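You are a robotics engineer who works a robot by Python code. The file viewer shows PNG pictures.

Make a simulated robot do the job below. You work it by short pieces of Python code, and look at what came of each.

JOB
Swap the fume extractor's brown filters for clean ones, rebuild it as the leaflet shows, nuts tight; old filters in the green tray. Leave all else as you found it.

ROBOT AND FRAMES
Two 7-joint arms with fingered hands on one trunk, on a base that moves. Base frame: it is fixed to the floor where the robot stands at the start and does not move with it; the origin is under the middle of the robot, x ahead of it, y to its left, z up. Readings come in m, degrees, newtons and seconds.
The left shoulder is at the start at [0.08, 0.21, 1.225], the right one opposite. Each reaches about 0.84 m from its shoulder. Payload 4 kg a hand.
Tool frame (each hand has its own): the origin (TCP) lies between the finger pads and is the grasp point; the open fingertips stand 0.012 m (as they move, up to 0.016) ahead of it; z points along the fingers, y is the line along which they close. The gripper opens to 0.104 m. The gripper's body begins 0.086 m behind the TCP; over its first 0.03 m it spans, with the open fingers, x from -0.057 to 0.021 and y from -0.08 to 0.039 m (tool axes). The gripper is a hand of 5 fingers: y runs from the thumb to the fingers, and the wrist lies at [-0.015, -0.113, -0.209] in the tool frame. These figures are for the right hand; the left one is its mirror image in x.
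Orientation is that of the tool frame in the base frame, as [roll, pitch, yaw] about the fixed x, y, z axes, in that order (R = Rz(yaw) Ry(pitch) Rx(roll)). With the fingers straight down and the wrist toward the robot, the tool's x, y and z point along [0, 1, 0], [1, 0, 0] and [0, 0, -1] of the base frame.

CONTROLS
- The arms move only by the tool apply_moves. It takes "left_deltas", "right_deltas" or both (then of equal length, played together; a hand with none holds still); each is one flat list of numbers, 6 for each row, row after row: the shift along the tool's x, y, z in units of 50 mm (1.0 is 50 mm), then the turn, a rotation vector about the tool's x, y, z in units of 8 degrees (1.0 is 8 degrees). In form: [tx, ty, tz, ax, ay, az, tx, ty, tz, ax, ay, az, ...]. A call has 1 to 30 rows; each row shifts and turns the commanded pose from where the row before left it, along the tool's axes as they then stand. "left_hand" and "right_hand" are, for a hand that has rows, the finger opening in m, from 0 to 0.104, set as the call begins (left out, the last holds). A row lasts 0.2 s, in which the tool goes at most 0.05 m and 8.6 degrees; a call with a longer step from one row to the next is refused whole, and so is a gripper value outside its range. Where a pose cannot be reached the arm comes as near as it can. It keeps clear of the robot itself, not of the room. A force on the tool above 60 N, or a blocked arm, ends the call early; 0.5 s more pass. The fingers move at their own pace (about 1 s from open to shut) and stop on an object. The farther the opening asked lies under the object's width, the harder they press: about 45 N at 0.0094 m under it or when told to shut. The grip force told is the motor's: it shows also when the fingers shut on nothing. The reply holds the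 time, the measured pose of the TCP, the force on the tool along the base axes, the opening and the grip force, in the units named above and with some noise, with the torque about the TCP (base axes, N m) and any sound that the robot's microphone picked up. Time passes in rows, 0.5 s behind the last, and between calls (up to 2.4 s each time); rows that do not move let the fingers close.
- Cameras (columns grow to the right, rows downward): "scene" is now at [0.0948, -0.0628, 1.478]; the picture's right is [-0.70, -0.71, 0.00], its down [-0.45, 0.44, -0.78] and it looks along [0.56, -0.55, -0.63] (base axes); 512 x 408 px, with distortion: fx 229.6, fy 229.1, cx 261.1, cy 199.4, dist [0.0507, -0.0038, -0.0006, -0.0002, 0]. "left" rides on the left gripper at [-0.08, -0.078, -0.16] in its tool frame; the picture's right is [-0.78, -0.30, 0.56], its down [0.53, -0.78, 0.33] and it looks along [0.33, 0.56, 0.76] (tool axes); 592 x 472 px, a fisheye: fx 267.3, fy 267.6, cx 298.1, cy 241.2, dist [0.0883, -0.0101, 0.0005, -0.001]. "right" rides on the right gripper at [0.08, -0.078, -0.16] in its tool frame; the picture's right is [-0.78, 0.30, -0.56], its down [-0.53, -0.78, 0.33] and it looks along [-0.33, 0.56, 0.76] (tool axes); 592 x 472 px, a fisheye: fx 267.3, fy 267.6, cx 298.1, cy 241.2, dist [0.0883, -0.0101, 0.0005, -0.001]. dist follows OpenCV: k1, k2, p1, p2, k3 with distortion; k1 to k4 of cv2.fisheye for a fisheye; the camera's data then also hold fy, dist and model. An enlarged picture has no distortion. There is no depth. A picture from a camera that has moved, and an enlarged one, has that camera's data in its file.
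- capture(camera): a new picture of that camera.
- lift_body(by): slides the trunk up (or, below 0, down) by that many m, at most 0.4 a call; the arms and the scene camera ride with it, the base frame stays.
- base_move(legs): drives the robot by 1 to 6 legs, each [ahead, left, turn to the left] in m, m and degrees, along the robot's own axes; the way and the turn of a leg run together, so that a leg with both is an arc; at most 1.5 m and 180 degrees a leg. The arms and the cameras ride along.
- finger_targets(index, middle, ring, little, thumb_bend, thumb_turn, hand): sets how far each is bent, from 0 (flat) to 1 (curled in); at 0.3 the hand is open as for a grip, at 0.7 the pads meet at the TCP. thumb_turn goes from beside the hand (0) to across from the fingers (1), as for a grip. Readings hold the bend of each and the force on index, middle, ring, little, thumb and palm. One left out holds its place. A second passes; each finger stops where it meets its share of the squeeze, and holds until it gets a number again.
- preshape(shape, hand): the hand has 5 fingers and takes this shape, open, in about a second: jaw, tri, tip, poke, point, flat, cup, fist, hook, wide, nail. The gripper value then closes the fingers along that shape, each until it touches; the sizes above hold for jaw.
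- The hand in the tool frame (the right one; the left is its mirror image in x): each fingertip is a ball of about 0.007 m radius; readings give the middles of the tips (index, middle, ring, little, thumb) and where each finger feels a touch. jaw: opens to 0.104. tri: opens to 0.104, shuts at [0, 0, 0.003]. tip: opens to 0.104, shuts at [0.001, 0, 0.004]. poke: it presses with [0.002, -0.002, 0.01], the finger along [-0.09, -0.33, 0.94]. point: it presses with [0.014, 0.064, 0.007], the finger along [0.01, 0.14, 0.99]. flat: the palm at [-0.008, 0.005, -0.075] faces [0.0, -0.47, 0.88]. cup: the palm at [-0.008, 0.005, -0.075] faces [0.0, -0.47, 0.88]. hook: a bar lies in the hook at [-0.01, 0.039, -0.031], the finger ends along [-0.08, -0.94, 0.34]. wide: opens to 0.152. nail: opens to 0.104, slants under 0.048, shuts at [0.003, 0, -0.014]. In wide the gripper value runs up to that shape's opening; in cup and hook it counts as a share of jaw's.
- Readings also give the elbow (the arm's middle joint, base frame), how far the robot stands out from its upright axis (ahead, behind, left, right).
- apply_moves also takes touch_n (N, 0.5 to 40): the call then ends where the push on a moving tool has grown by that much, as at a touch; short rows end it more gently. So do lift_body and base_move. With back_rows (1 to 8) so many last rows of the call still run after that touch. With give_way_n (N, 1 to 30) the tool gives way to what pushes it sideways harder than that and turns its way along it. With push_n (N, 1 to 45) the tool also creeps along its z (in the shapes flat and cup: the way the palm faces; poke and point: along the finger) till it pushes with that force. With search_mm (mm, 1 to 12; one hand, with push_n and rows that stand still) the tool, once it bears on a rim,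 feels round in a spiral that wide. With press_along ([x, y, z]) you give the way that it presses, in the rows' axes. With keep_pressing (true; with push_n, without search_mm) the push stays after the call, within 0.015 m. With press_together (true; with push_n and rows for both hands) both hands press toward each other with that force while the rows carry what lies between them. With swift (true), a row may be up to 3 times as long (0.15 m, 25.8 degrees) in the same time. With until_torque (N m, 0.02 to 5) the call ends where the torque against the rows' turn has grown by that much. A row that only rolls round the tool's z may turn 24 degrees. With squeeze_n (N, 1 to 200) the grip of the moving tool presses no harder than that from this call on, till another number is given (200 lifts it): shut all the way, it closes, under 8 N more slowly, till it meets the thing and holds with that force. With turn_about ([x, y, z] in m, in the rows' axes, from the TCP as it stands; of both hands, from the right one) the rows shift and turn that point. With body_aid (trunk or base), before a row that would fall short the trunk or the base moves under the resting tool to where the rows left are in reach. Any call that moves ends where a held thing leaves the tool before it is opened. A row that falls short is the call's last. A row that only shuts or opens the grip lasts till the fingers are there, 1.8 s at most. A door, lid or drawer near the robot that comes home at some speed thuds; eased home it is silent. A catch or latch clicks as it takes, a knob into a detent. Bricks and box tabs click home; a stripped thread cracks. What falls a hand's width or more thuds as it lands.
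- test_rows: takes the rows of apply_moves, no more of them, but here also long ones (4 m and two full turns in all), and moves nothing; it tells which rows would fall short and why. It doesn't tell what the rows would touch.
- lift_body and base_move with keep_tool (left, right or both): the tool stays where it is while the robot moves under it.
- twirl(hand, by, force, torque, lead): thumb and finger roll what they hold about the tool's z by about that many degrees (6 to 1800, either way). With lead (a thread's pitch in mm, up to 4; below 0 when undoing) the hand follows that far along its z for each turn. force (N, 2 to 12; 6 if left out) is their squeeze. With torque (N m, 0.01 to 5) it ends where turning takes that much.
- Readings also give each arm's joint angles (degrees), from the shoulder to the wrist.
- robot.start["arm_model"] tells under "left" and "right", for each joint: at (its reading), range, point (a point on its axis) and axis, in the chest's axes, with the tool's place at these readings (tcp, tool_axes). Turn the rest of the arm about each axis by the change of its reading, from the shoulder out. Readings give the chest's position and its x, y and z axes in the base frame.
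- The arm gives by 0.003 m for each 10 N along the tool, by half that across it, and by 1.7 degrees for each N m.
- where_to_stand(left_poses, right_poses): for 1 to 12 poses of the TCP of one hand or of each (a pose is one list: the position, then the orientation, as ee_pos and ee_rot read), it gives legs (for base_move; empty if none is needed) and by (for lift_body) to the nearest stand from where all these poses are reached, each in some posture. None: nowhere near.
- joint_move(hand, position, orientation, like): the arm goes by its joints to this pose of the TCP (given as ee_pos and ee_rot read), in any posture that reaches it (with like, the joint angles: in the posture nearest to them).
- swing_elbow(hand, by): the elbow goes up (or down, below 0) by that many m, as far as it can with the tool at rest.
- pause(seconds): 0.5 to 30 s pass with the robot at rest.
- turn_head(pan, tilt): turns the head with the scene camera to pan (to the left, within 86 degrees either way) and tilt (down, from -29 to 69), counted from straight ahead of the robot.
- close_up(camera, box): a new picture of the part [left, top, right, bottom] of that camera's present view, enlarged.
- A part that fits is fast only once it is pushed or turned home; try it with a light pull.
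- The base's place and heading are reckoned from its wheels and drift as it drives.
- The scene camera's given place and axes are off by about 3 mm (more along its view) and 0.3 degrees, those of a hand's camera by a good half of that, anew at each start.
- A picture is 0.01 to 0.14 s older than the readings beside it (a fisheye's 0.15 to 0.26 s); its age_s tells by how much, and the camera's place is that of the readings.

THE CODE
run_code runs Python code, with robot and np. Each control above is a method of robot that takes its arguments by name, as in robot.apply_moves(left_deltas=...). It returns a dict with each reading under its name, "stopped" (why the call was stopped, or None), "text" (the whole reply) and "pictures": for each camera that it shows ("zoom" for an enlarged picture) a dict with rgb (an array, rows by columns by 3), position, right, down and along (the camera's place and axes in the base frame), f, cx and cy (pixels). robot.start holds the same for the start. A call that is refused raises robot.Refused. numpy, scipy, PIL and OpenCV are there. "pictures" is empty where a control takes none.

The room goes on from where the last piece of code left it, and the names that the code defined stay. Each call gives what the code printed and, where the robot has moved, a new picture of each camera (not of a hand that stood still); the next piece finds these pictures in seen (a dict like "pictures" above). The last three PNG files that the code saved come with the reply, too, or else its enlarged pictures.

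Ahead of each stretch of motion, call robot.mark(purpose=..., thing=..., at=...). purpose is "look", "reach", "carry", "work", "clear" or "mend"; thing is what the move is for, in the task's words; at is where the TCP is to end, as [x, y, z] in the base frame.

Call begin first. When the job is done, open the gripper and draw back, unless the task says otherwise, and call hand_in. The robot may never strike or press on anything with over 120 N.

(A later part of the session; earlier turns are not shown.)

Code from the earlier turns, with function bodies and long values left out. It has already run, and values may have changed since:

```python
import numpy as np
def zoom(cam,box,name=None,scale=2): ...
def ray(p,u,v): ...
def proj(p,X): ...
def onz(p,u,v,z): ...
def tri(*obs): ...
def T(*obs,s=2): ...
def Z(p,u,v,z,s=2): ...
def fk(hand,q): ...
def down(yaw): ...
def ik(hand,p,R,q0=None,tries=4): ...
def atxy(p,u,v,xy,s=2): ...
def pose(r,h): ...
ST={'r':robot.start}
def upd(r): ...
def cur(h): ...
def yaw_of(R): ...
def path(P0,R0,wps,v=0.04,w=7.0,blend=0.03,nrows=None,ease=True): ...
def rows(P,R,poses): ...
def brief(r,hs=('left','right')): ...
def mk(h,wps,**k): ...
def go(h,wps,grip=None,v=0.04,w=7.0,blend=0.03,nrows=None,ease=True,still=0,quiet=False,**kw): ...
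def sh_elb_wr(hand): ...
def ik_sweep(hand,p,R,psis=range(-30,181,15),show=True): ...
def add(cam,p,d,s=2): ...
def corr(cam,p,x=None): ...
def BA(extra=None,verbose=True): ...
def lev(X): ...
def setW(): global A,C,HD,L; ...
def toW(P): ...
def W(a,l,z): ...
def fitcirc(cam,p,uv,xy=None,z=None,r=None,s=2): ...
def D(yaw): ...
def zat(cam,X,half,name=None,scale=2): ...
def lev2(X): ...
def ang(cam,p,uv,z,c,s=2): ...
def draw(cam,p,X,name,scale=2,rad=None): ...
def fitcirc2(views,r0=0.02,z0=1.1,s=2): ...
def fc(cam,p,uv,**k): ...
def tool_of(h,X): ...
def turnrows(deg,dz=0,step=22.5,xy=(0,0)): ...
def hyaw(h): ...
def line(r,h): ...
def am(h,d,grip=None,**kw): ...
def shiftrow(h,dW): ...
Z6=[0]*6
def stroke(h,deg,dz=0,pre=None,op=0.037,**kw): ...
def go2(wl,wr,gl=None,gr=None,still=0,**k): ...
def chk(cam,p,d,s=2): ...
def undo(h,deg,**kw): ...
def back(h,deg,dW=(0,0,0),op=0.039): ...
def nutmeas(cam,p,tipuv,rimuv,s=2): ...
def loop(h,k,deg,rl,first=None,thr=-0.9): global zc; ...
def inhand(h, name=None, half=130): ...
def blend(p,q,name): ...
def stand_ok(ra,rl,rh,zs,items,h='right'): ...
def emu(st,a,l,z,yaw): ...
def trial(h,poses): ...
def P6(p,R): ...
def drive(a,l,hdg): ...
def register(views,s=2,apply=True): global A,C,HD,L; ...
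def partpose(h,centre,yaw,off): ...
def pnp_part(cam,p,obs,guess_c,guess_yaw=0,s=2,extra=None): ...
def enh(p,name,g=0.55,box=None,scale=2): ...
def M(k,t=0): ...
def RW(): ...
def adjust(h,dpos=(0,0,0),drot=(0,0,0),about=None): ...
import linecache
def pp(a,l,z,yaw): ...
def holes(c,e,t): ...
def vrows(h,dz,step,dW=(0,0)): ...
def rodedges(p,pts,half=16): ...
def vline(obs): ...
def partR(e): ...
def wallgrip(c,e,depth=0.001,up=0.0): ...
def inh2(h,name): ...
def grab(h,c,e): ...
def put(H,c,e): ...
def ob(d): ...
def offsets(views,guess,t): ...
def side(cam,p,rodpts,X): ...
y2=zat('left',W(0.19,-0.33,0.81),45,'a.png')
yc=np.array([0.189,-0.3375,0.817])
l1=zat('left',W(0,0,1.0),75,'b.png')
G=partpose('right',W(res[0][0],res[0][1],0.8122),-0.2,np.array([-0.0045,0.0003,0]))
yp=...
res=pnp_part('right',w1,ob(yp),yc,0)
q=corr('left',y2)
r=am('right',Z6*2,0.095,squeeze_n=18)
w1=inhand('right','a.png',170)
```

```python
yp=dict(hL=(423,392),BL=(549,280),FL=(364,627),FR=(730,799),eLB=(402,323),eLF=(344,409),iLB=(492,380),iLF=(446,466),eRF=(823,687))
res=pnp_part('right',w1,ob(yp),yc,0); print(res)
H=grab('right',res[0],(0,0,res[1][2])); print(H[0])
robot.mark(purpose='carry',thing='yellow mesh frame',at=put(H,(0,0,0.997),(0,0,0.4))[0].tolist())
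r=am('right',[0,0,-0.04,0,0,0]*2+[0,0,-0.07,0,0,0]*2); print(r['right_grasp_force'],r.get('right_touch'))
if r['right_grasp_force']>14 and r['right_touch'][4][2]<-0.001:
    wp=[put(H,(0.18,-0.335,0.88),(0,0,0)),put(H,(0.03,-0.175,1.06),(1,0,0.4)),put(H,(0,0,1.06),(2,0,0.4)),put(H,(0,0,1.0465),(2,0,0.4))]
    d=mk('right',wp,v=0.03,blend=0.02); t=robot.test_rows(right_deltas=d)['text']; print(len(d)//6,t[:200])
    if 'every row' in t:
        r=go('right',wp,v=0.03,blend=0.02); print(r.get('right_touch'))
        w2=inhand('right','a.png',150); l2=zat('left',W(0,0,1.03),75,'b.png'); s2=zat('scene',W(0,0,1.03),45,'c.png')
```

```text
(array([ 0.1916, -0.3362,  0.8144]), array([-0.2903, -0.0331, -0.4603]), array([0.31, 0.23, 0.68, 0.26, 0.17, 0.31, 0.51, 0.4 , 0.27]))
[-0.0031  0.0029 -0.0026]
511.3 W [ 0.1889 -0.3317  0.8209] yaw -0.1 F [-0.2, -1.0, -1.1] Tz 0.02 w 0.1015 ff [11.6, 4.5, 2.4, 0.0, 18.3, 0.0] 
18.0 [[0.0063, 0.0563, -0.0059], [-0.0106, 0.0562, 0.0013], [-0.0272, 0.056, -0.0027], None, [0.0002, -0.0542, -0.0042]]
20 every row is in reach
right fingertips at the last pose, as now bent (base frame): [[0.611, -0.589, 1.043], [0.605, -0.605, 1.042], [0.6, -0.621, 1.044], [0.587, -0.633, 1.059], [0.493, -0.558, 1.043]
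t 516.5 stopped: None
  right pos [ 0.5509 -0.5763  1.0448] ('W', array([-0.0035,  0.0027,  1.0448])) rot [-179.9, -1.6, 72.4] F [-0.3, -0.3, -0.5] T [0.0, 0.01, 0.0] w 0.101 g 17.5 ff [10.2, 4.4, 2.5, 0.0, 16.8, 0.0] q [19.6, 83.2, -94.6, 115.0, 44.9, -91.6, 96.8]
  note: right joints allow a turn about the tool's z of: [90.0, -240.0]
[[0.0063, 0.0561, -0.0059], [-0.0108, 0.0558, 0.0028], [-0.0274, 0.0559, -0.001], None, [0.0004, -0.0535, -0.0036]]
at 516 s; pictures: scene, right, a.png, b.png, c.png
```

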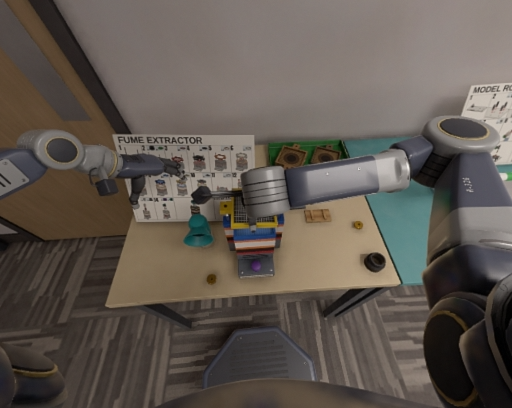

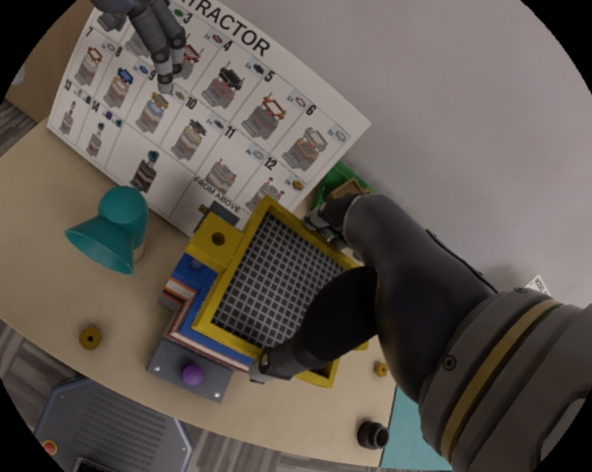

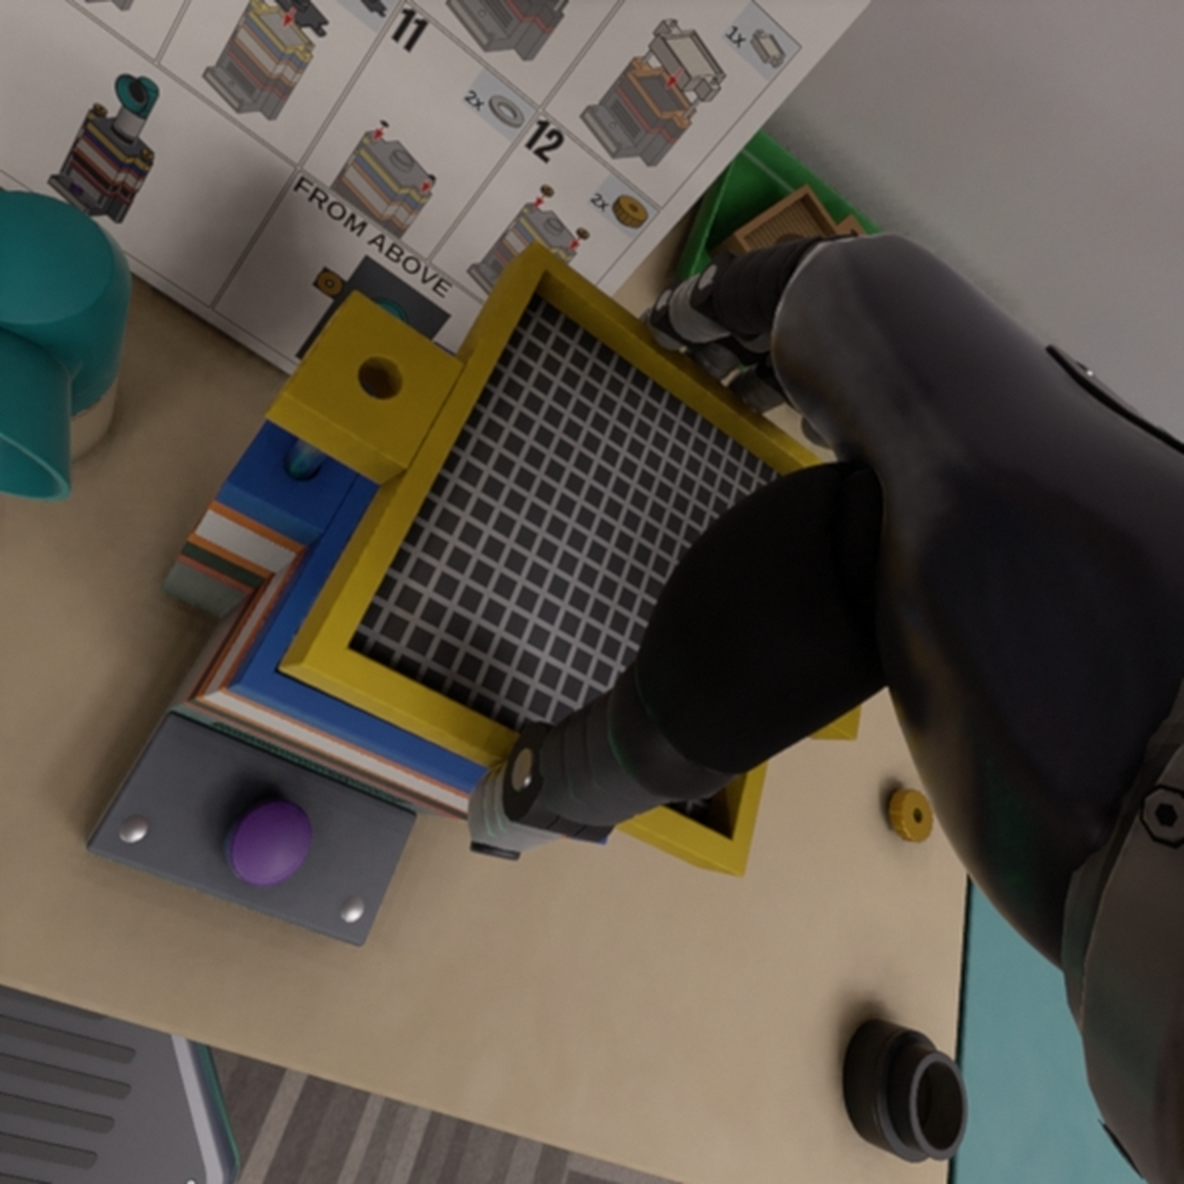

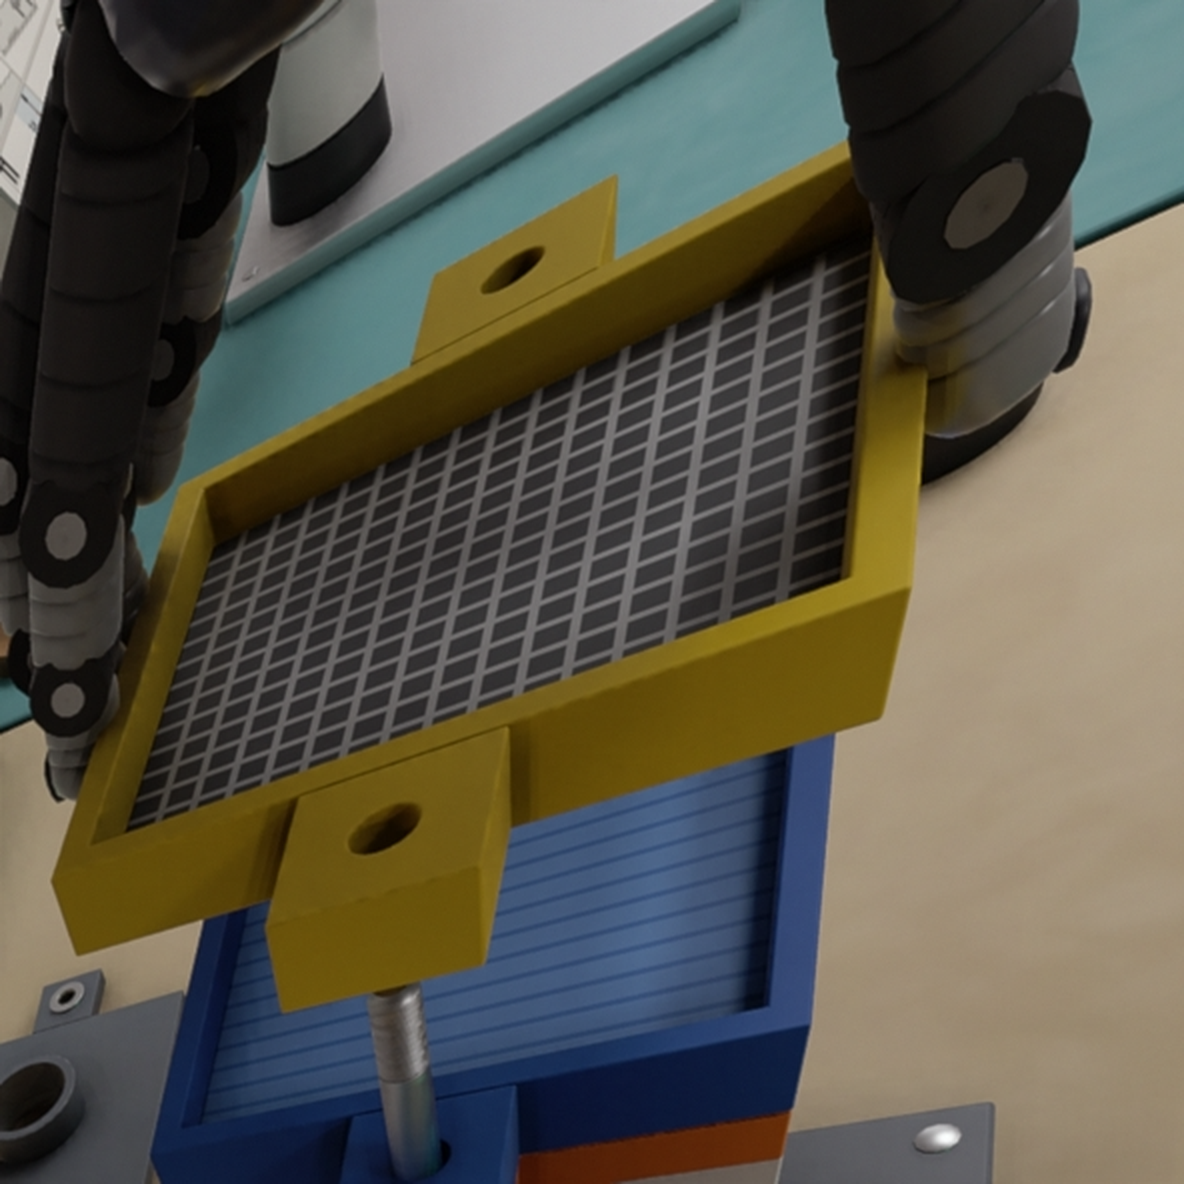

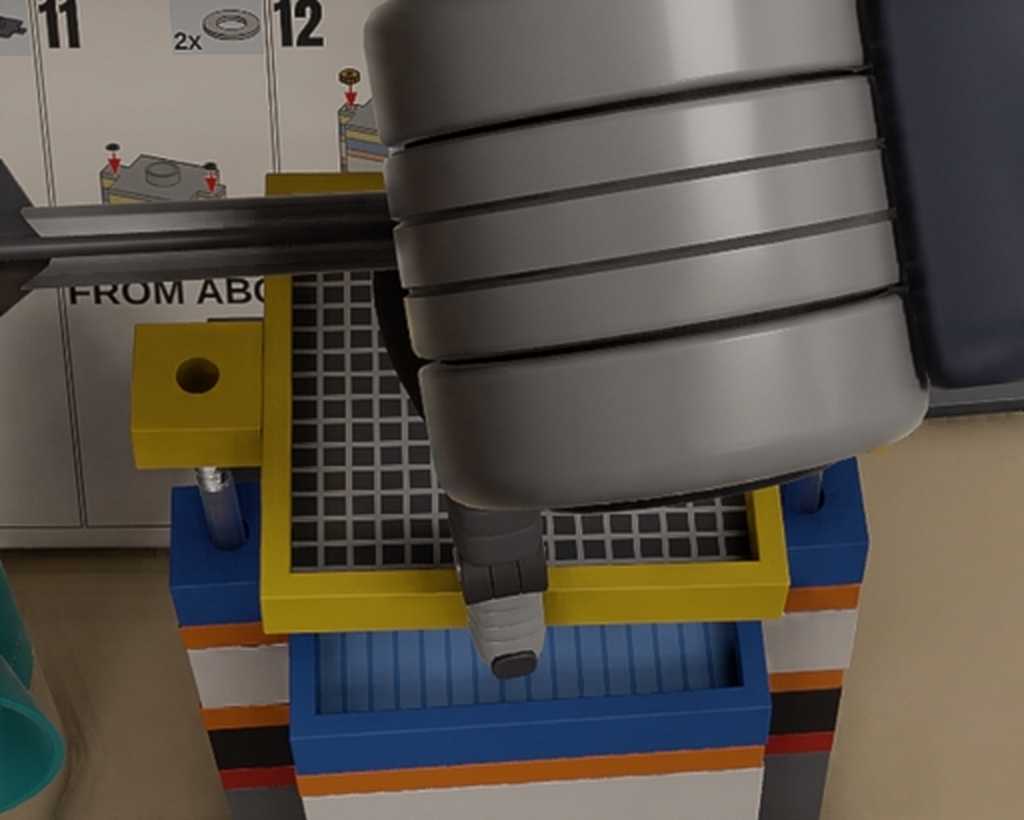

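```python
x=offsets([('right',w2,dict(hL=(380,377),BL=(535,238),FL=(299,665),FR=(743,875),eLB=(355,291),eLF=(278,400),iLB=(466,362),iLF=(407,471),eRF=(856,740)),dict(hL=[(305,458)]*2)),
('left',l2,dict(hL=(384,828),hR=(513,270),FL=(910,587),FL_=(881,718),BL=(53,881),BL_=(78,953),BR=(181,486),eLF=(483,871),eLB=(266,926),eLF_=(485,962),eLB_=(284,1012),iLF=(509,727),iLB=(300,798),eRF=(616,175),eRB=(436,273)),dict(hL=[(399,1030)]*2)),
('scene',s2,dict(hL=(197,375),FL=(262,598),FR=(789,585),FL_=(266,634),FR_=(783,615),BL=(266,175),eLF=(131,432),eLB=(134,325),iLF=(262,430),eLF_=(137,468)),dict(hL=[(217,492)]*2,hR=[(808,495)]*2))],(0,0,1.046),0.0145)
ql=corr('left',l1); a_=toW(Z(ql,349,918,1.0265)); b_=toW(Z(ql,448,387,1.0265)); print('rods by left cam',a_,b_,np.degrees(np.arctan2(b_[0]-a_[0],a_[1]-b_[1])))
```

```text
right [  -1.1   -0.7 1048. ] [ 2.97 -1.73  0.22] res 0.88
    hL [-0.12 -0.99] -0.4
left [  -1.6   -2.7 1050.5] [ 3.1  -0.55 -0.02] res 0.59
    hL [-0.97 -0.22] -1.26
scene [  -1.8   -1.3 1047.9] [ 3.39 -0.36  0.3 ] res 0.54
    hL [ 0.21 -0.98] -0.62
    hR [-0.22 -0.98] 0.56
move a,l (mm), yaw [-2.04  0.57 -2.58] res [-0.3   0.1   0.28  0.  ]
rods by left cam [0.0017 0.0657 1.0265] [ 0.0027 -0.0737  1.0265] 0.40062871962609525
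at 516 s; pictures: none, as the robot has not moved
```

```python
P1,R1=adjust('right',(0.0015,0.0001,-0.003),(-3.1,0.8,0.3),about=(-0.0015,-0.001,1.034))
print(toW(P1))
r=am('right',mk('right',[(P1,R1)],v=0.003,w=2,ease=False)); print(r['right_grasp_force'],r['right_touch'])
w2=inhand('right','a.png',150); l2=zat('left',W(0,0,1.03),75,'b.png'); s2=zat('scene',W(0,0,1.03),45,'c.png')
```

```text
[-0.0018  0.0034  1.0416]
517.4 W [-0.0025  0.0039  1.0416] yaw 1.2 F [0.5, -0.9, -1.5] Tz 0.0 w 0.1016 ff [10.7, 4.3, 2.3, 0.0, 17.0, 0.0] 
17.7 [[0.0067, 0.0558, -0.0061], [-0.0113, 0.0566, 0.003], [-0.0273, 0.0557, -0.0011], None, [-0.0005, -0.0547, -0.0041]]
at 517 s; pictures: scene, right, a.png, b.png, c.png
```

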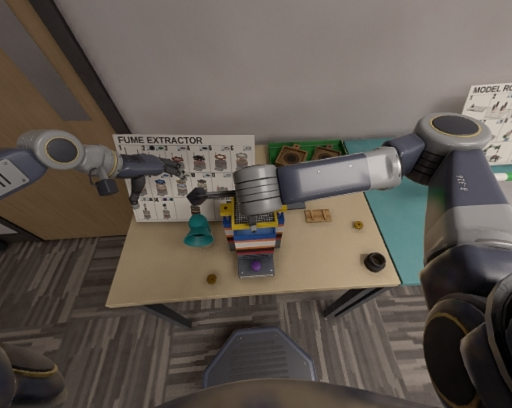

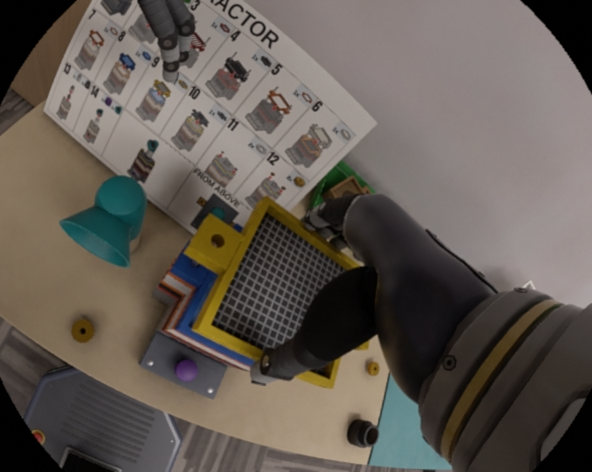

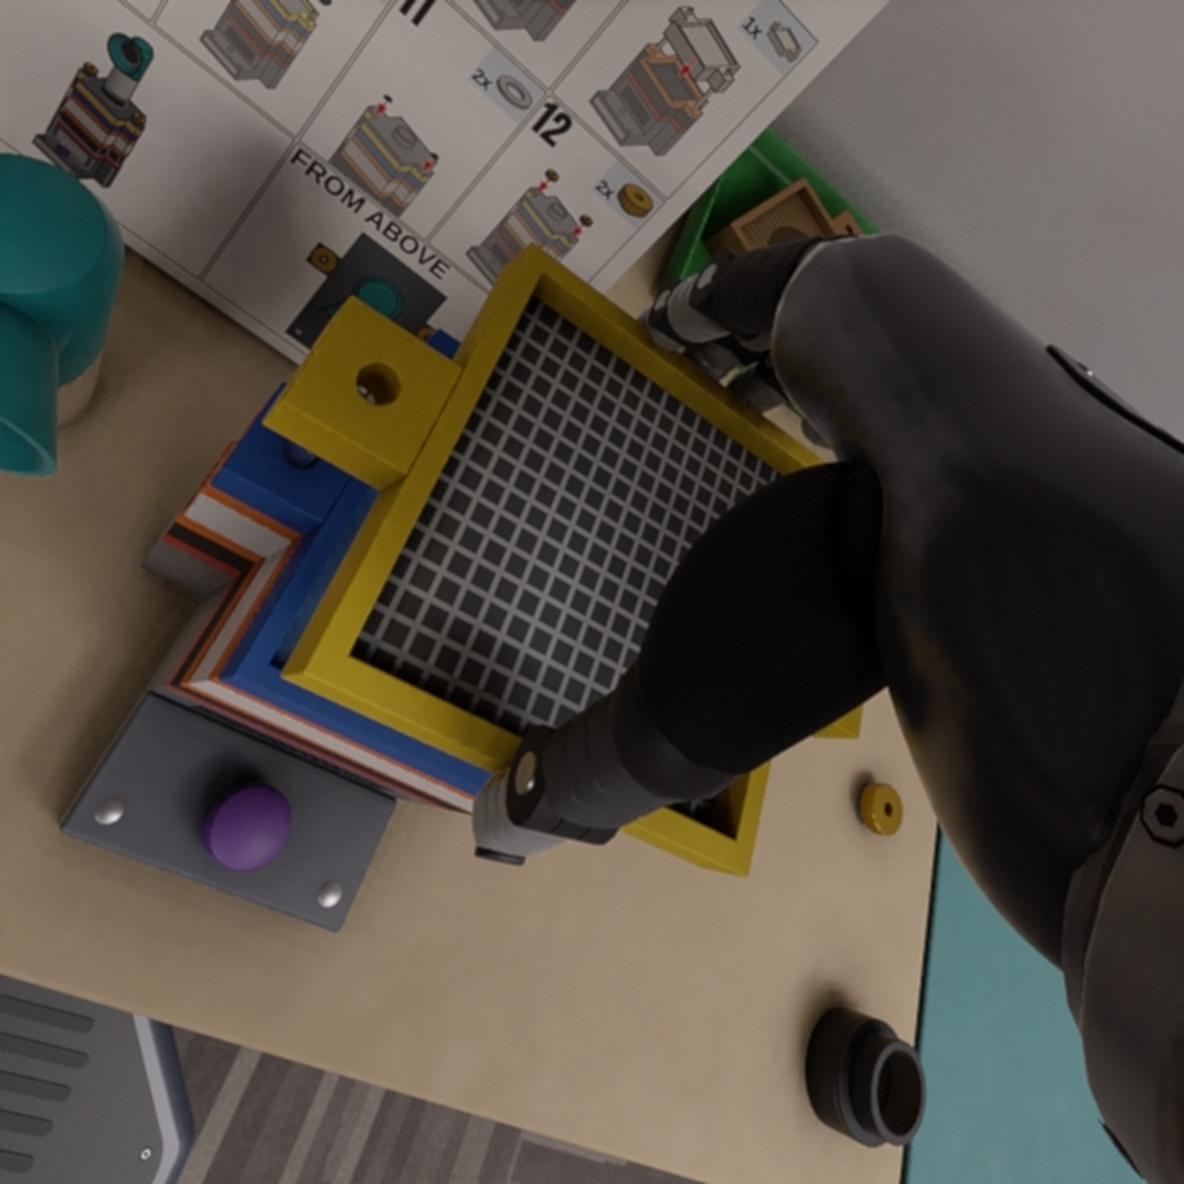

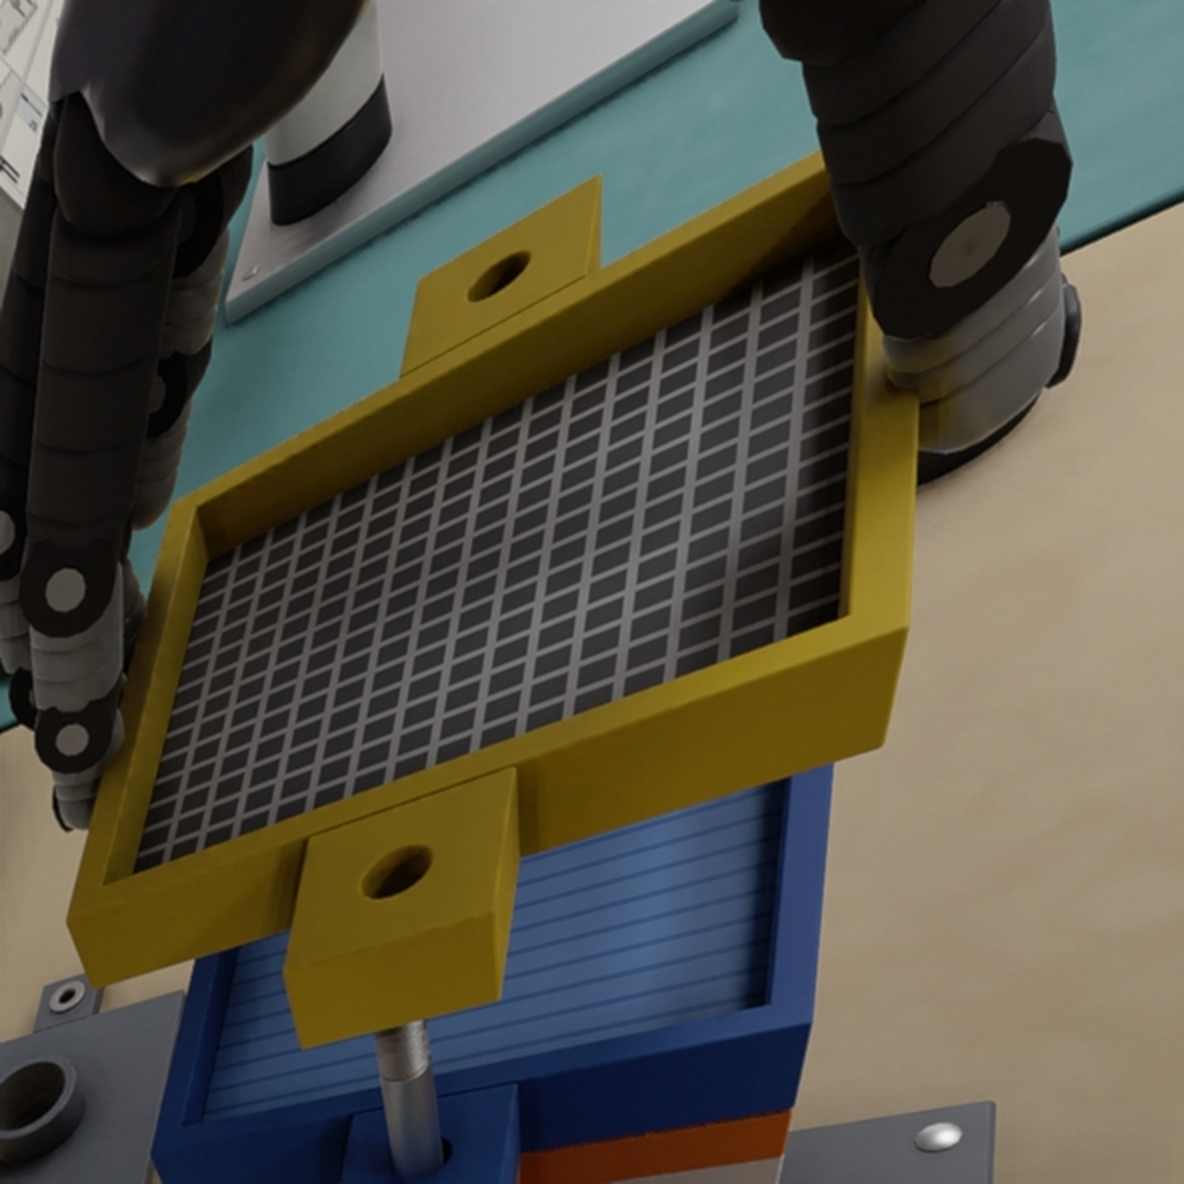

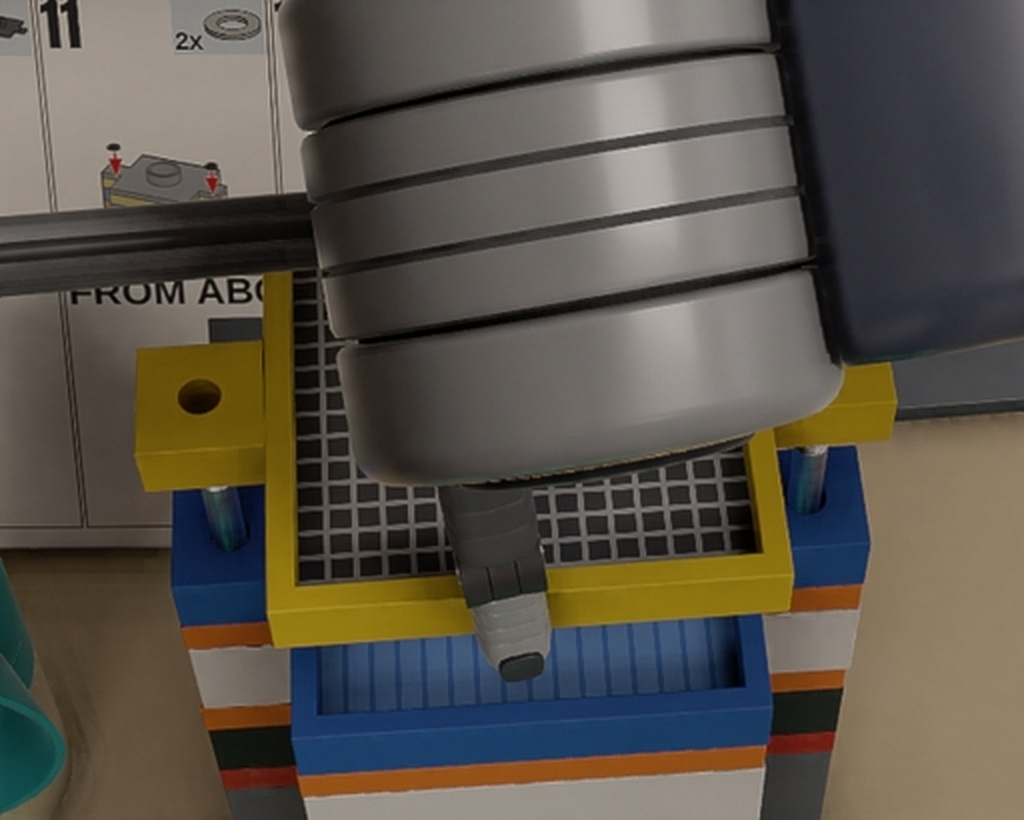

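```python
x=offsets([('right',w2,dict(hL=(379,384),BL=(531,243),FL=(301,673),FR=(748,875),eLB=(352,297),eLF=(276,407),iLB=(464,368),iLF=(406,477),eRF=(858,738)),dict(hL=[(303,454)]*2)),
('left',l2,dict(hL=(397,872),hR=(499,276),FL=(907,627),FL_=(884,748),BL=(67,919),BL_=(96,989),BR=(173,503),eLF=(494,912),eLB=(285,968),eLF_=(499,999),eLB_=(303,1048),iLF=(515,767),iLB=(310,837),eRF=(599,175),eRB=(417,280)),dict(hL=[(404,1055)]*2)),
('scene',s2,dict(hL=(199,396),FL=(270,614),FR=(793,574),FL_=(277,648),FR_=(789,608),eLF=(136,456),eLB=(137,350),iLF=(264,447),eLF_=(145,492),eRF=(896,409),eRF_=(891,439)),dict(hL=[(221,505)]*2,hR=[(812,470)]*2))],(0,0,1.046),0.0145)
```

```text
right [  -1.4    2.3 1044.6] [-0.31 -0.2   1.46] res 0.86
    hL [-0.25 -0.97] 0.3
left [  -1.    -2.2 1046.9] [0.03 0.34 1.33] res 0.86
    hL [-0.98 -0.22] -2.3
scene [  -1.    -0.8 1044. ] [0.67 0.66 1.63] res 0.98
    hL [ 0.21 -0.98] -0.51
    hR [-0.22 -0.98] 0.62
move a,l (mm), yaw [-0.74  0.13 -2.22] res [-0.89  0.4   0.8  -0.  ]
at 517 s; pictures: none, as the robot has not moved
```

```python
P1,R1=adjust('right',(0.0012,-0.0003,-0.0005),(-0.1,-0.2,-1.0),about=(-0.001,0,1.031))
d=mk('right',[(P1,R1)],v=0.003,w=2,ease=False)+Z6
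v=R1.T@np.array([0,0,-0.002])/0.05
r=am('right',d+(list(v)+[0,0,0])*7,touch_n=1.8); print(r['right_grasp_force'],r.get('right_touch'),r['right_ft_torque'])
w2=inhand('right','a.png',150); l2=zat('left',W(0,0,1.03),75,'b.png'); s2=zat('scene',W(0,0,1.03),45,'c.png')
```

```text
519.3 W [-0.0008  0.0034  1.0346] yaw 0.3 F [-0.1, -0.3, -2.0] Tz 0.04 w 0.1014 ff [10.3, 4.3, 4.3, 0.0, 17.8, 0.0] ["stopped in row 7 (right hand): the force on the tool changed by as much as was asked; the commanded pose now lies on the row's line, as far along as the tool got"]
18.3 [[0.0061, 0.0546, -0.0049], [-0.0107, 0.0552, 0.0032], [-0.0272, 0.0552, -0.0009], None, [0.0002, -0.0552, -0.0041]] [0.01, -0.02, 0.04]
at 519 s; pictures: scene, right, a.png, b.png, c.png
```

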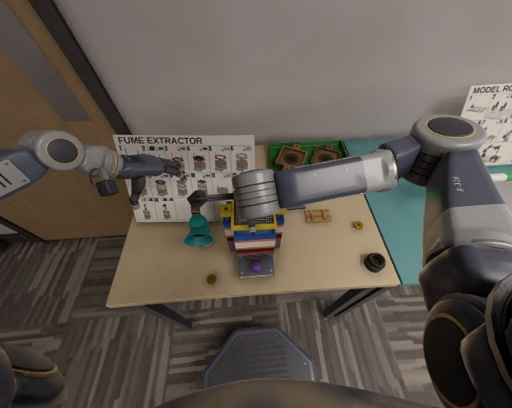

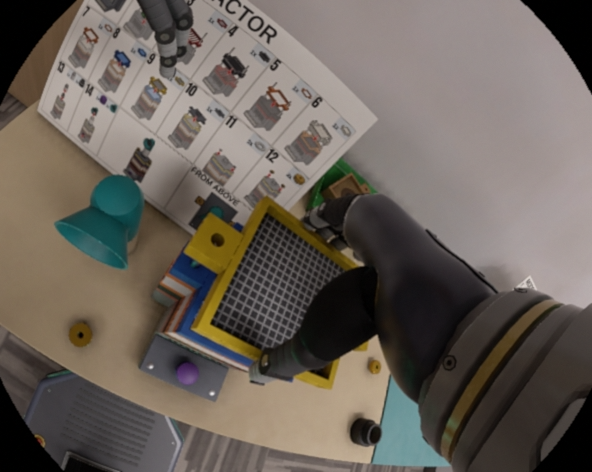

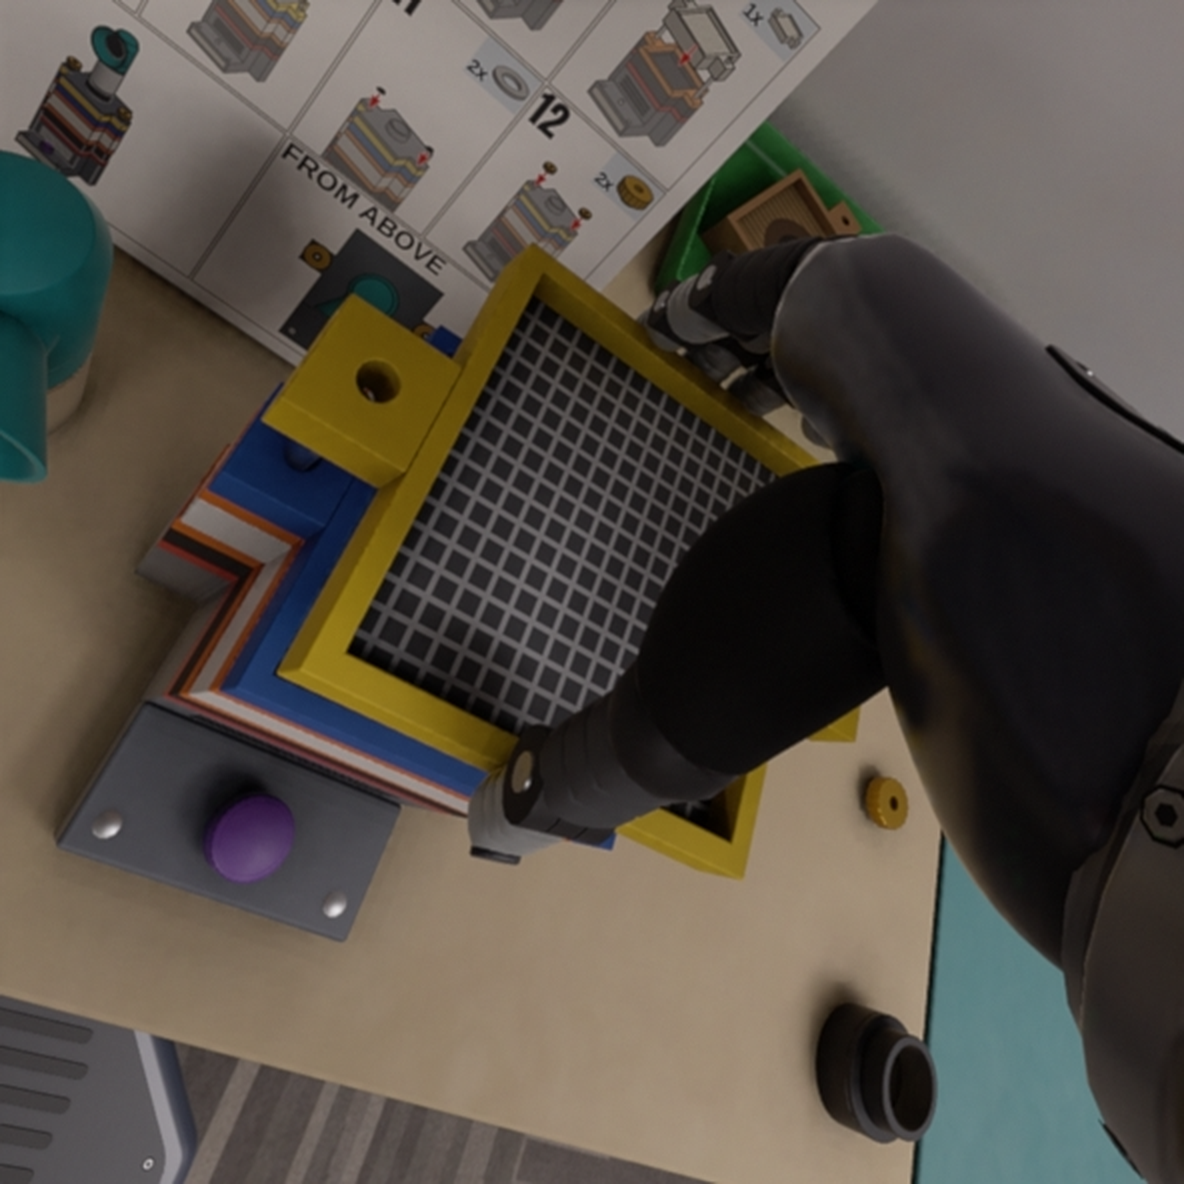

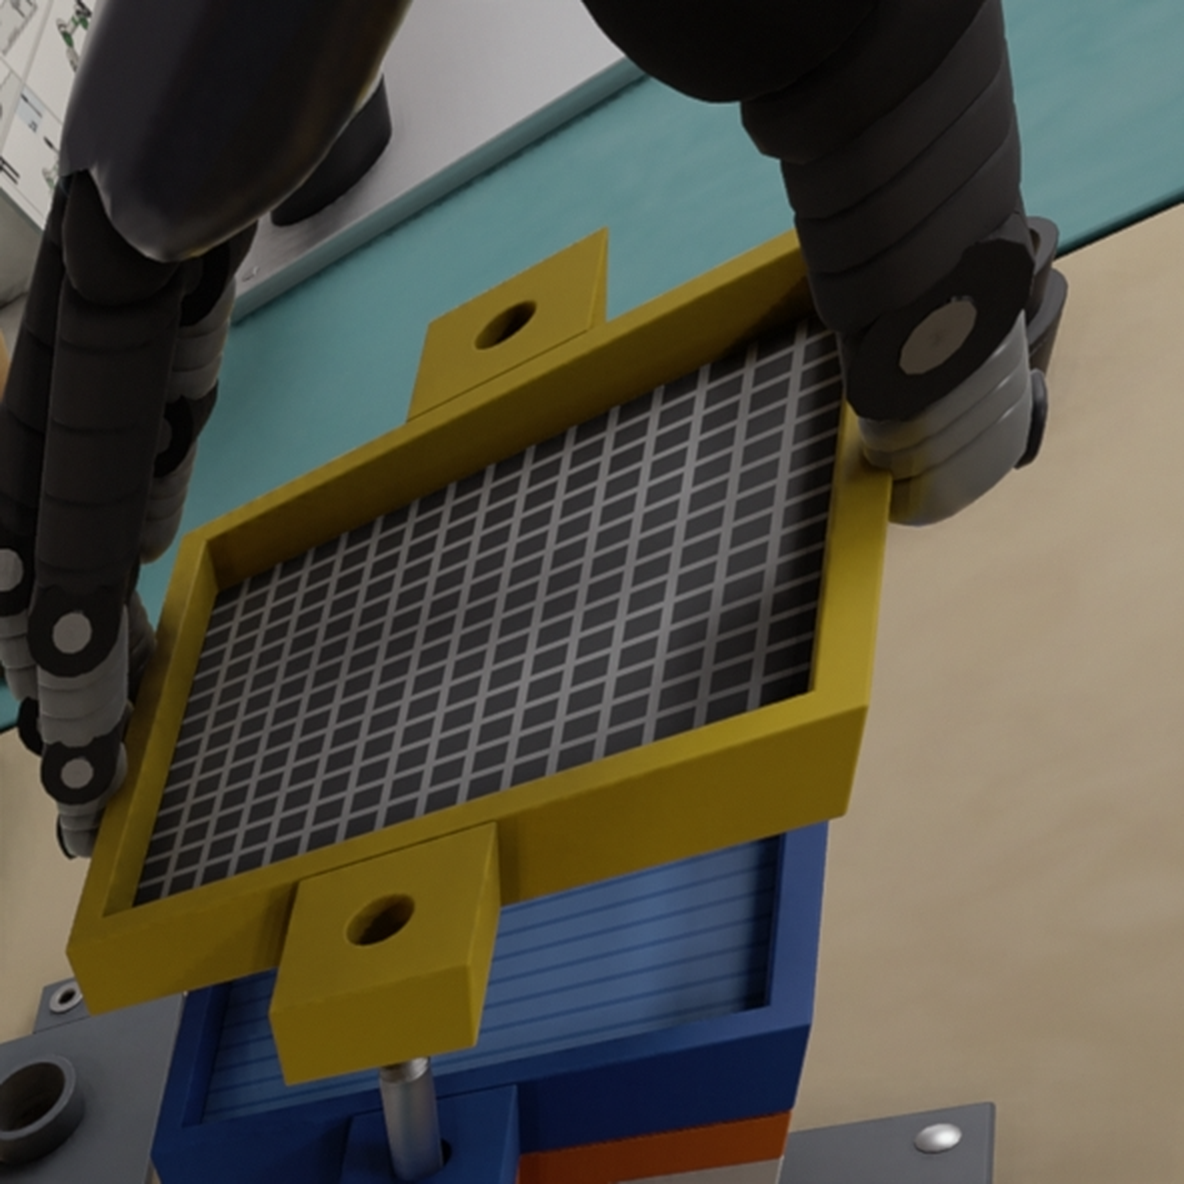

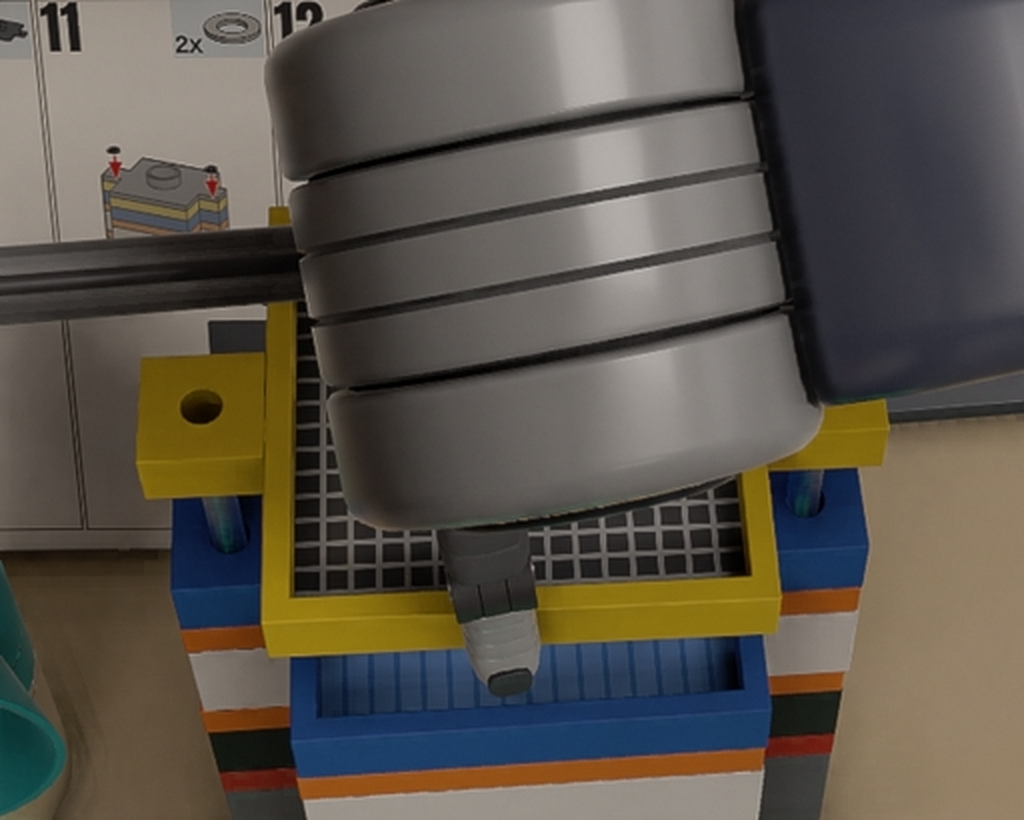

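```python
x=offsets([('right',w2,dict(hL=(378,382),BL=(531,243),FL=(297,669),FR=(741,878),eLB=(353,295),eLF=(275,404),iLB=(463,367),iLF=(404,474),eRF=(853,741)),dict(hL=[(303,457)]*2)),
('left',l2,dict(hL=(381,920),hR=(506,324),FL=(867,707),FL_=(847,815),BL=(67,952),BL_=(95,1015),BR=(183,534),eLF=(469,965),eLB=(272,1012),eLF_=(476,1046),eLB_=(288,1085),iLF=(496,821),iLB=(300,882),eRF=(606,228),eRB=(430,326)),dict(hL=[(407,1080)]*2)),
('scene',s2,dict(hL=(201,406),FL=(262,624),FR=(780,598),FL_=(269,657),FR_=(776,631),eLF=(137,463),eLB=(141,358),iLF=(264,457),eLF_=(145,499),eRF=(888,433),eRF_=(881,465)),dict(hL=[(222,510)]*2,hR=[(806,485)]*2))],(0,0,1.04),0.0145)
```

```text
right [   0.2   -0.1 1036.9] [-0.14 -0.6  -0.09] res 0.93
    hL [-0.27 -0.96] 1.4
left [   0.    -1.7 1039.9] [ 0.09  0.06 -0.23] res 0.73
    hL [-0.98 -0.22] 0.64
scene [   0.1   -0.2 1036.8] [0.76 0.23 0.01] res 0.45
    hL [ 0.21 -0.98] -0.37
    hR [-0.22 -0.98] 0.32
move a,l (mm), yaw [-0.15 -0.46  0.62] res [-0.71  0.33  0.63  0.  ]
at 519 s; pictures: none, as the robot has not moved
```

```python
P1,R1=adjust('right',(-0.0002,-0.0004,-0.003),(0,0,0.3),about=(0,0,1.025))
d=mk('right',[(P1,R1)],v=0.004,w=2,ease=False)
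v=R1.T@np.array([0,0,-0.004])/0.05
r=am('right',d+(list(v)+[0,0,0])*11,touch_n=4); print(r['right_grasp_force'],r.get('right_touch'),r['right_ft_torque'])
l2=zat('left',W(0,0,1.0),75,'b.png')
```

```text
520.9 W [-0.0012  0.0033  1.0208] yaw 0.3 F [0.5, 1.5, -0.4] Tz 0.03 w 0.1014 ff [10.3, 4.2, 4.5, 0.0, 17.7, 0.0] ["stopped in row 5 (right hand): the force on the tool changed by as much as was asked; the commanded pose now lies on the row's line, as far along as the tool got"]
18.5 [[0.0064, 0.0546, -0.0044], [-0.0116, 0.054, 0.003], [-0.027, 0.0552, -0.0003], None, [0.0005, -0.0552, -0.0039]] [-0.02, 0.01, 0.03]
at 521 s; pictures: scene, right, b.png
```

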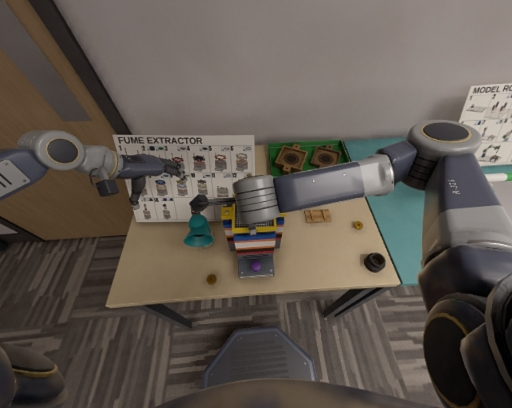

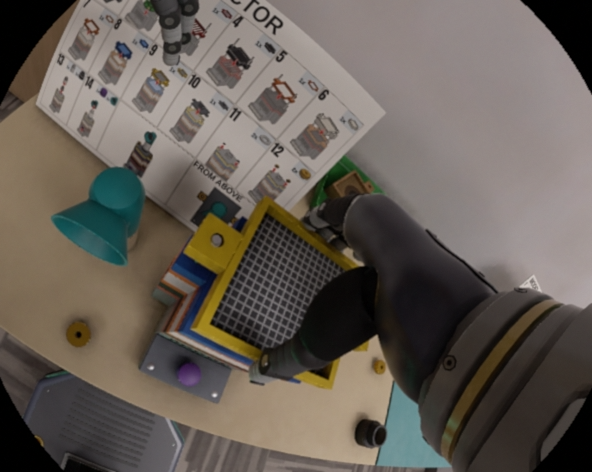

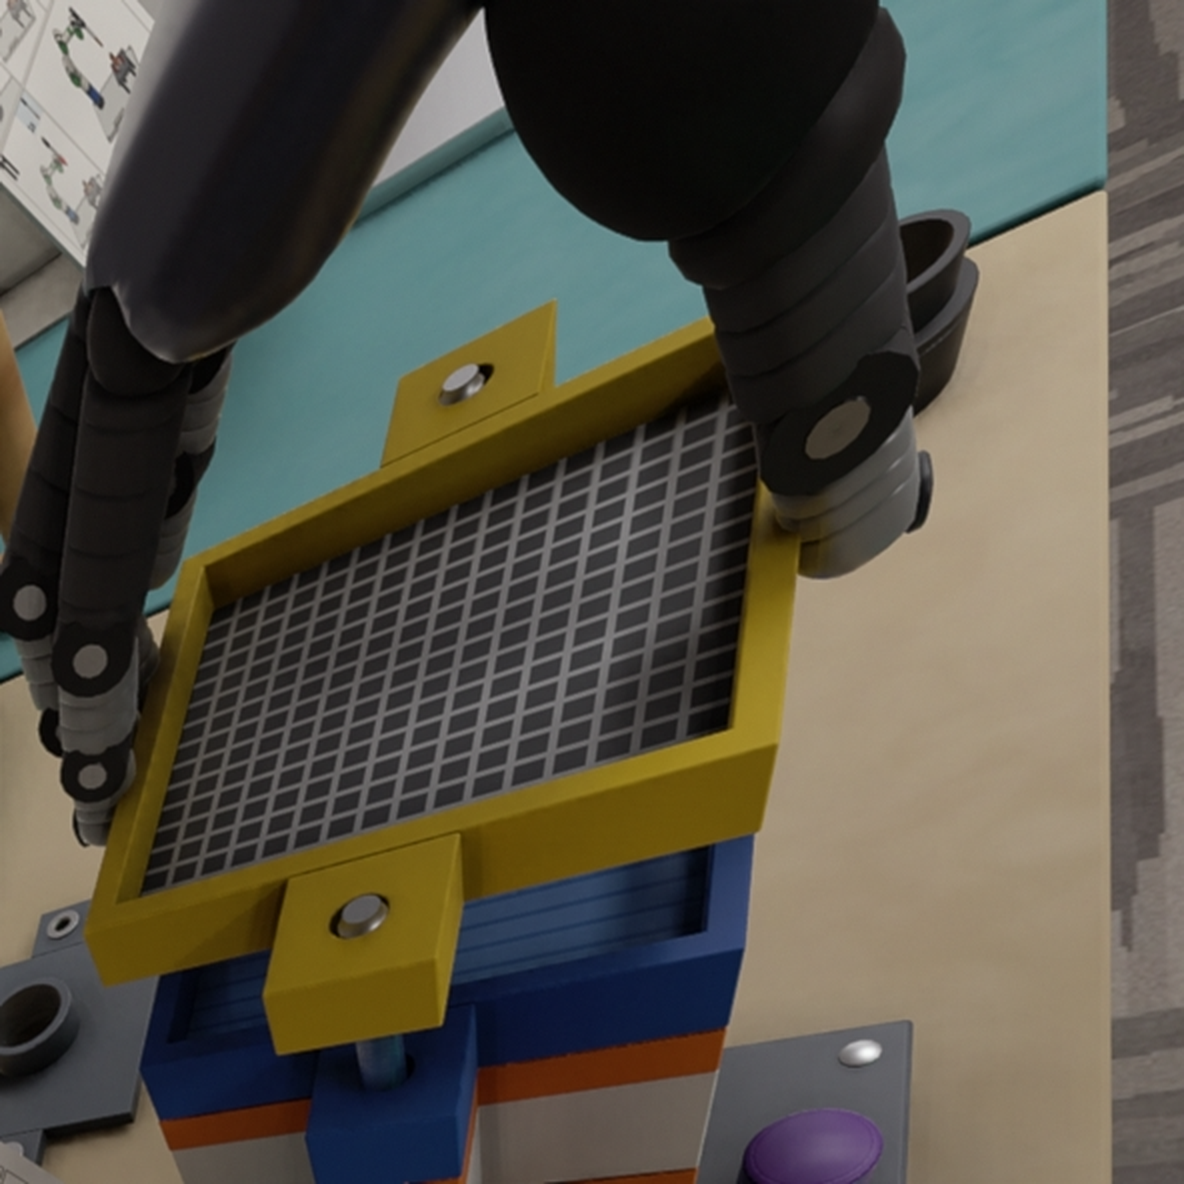

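```python
r=am('right',shiftrow('right',(0.0004,0.0007,-0.002))+vrows('right',-0.032,0.004),touch_n=5); print(r['right_grasp_force'],r.get('right_touch'),r['right_ft_torque'])
l2=zat('left',W(0,0,1.0),75,'b.png'); d1=zat('scene',W(0.19,-0.14,0.81),36,'a.png')
```

```text
522.0 W [-0.001   0.0038  1.0212] yaw 0.3 F [1.2, 0.5, 0.5] Tz 0.06 w 0.1062 ff [9.3, 4.0, 3.7, 0.1, 15.9, 0.1] ["stopped in row 3 (right hand): the force on the tool changed by as much as was asked; the commanded pose now lies on the row's line, as far along as the tool got"]
17.5 [[0.0062, 0.0543, -0.0049], [-0.0113, 0.0535, 0.0045], [-0.0271, 0.0542, -0.0002], None, [-0.0006, -0.0556, -0.0026]] [-0.04, -0.04, 0.06]
at 522 s; pictures: scene, right, b.png, a.png
```

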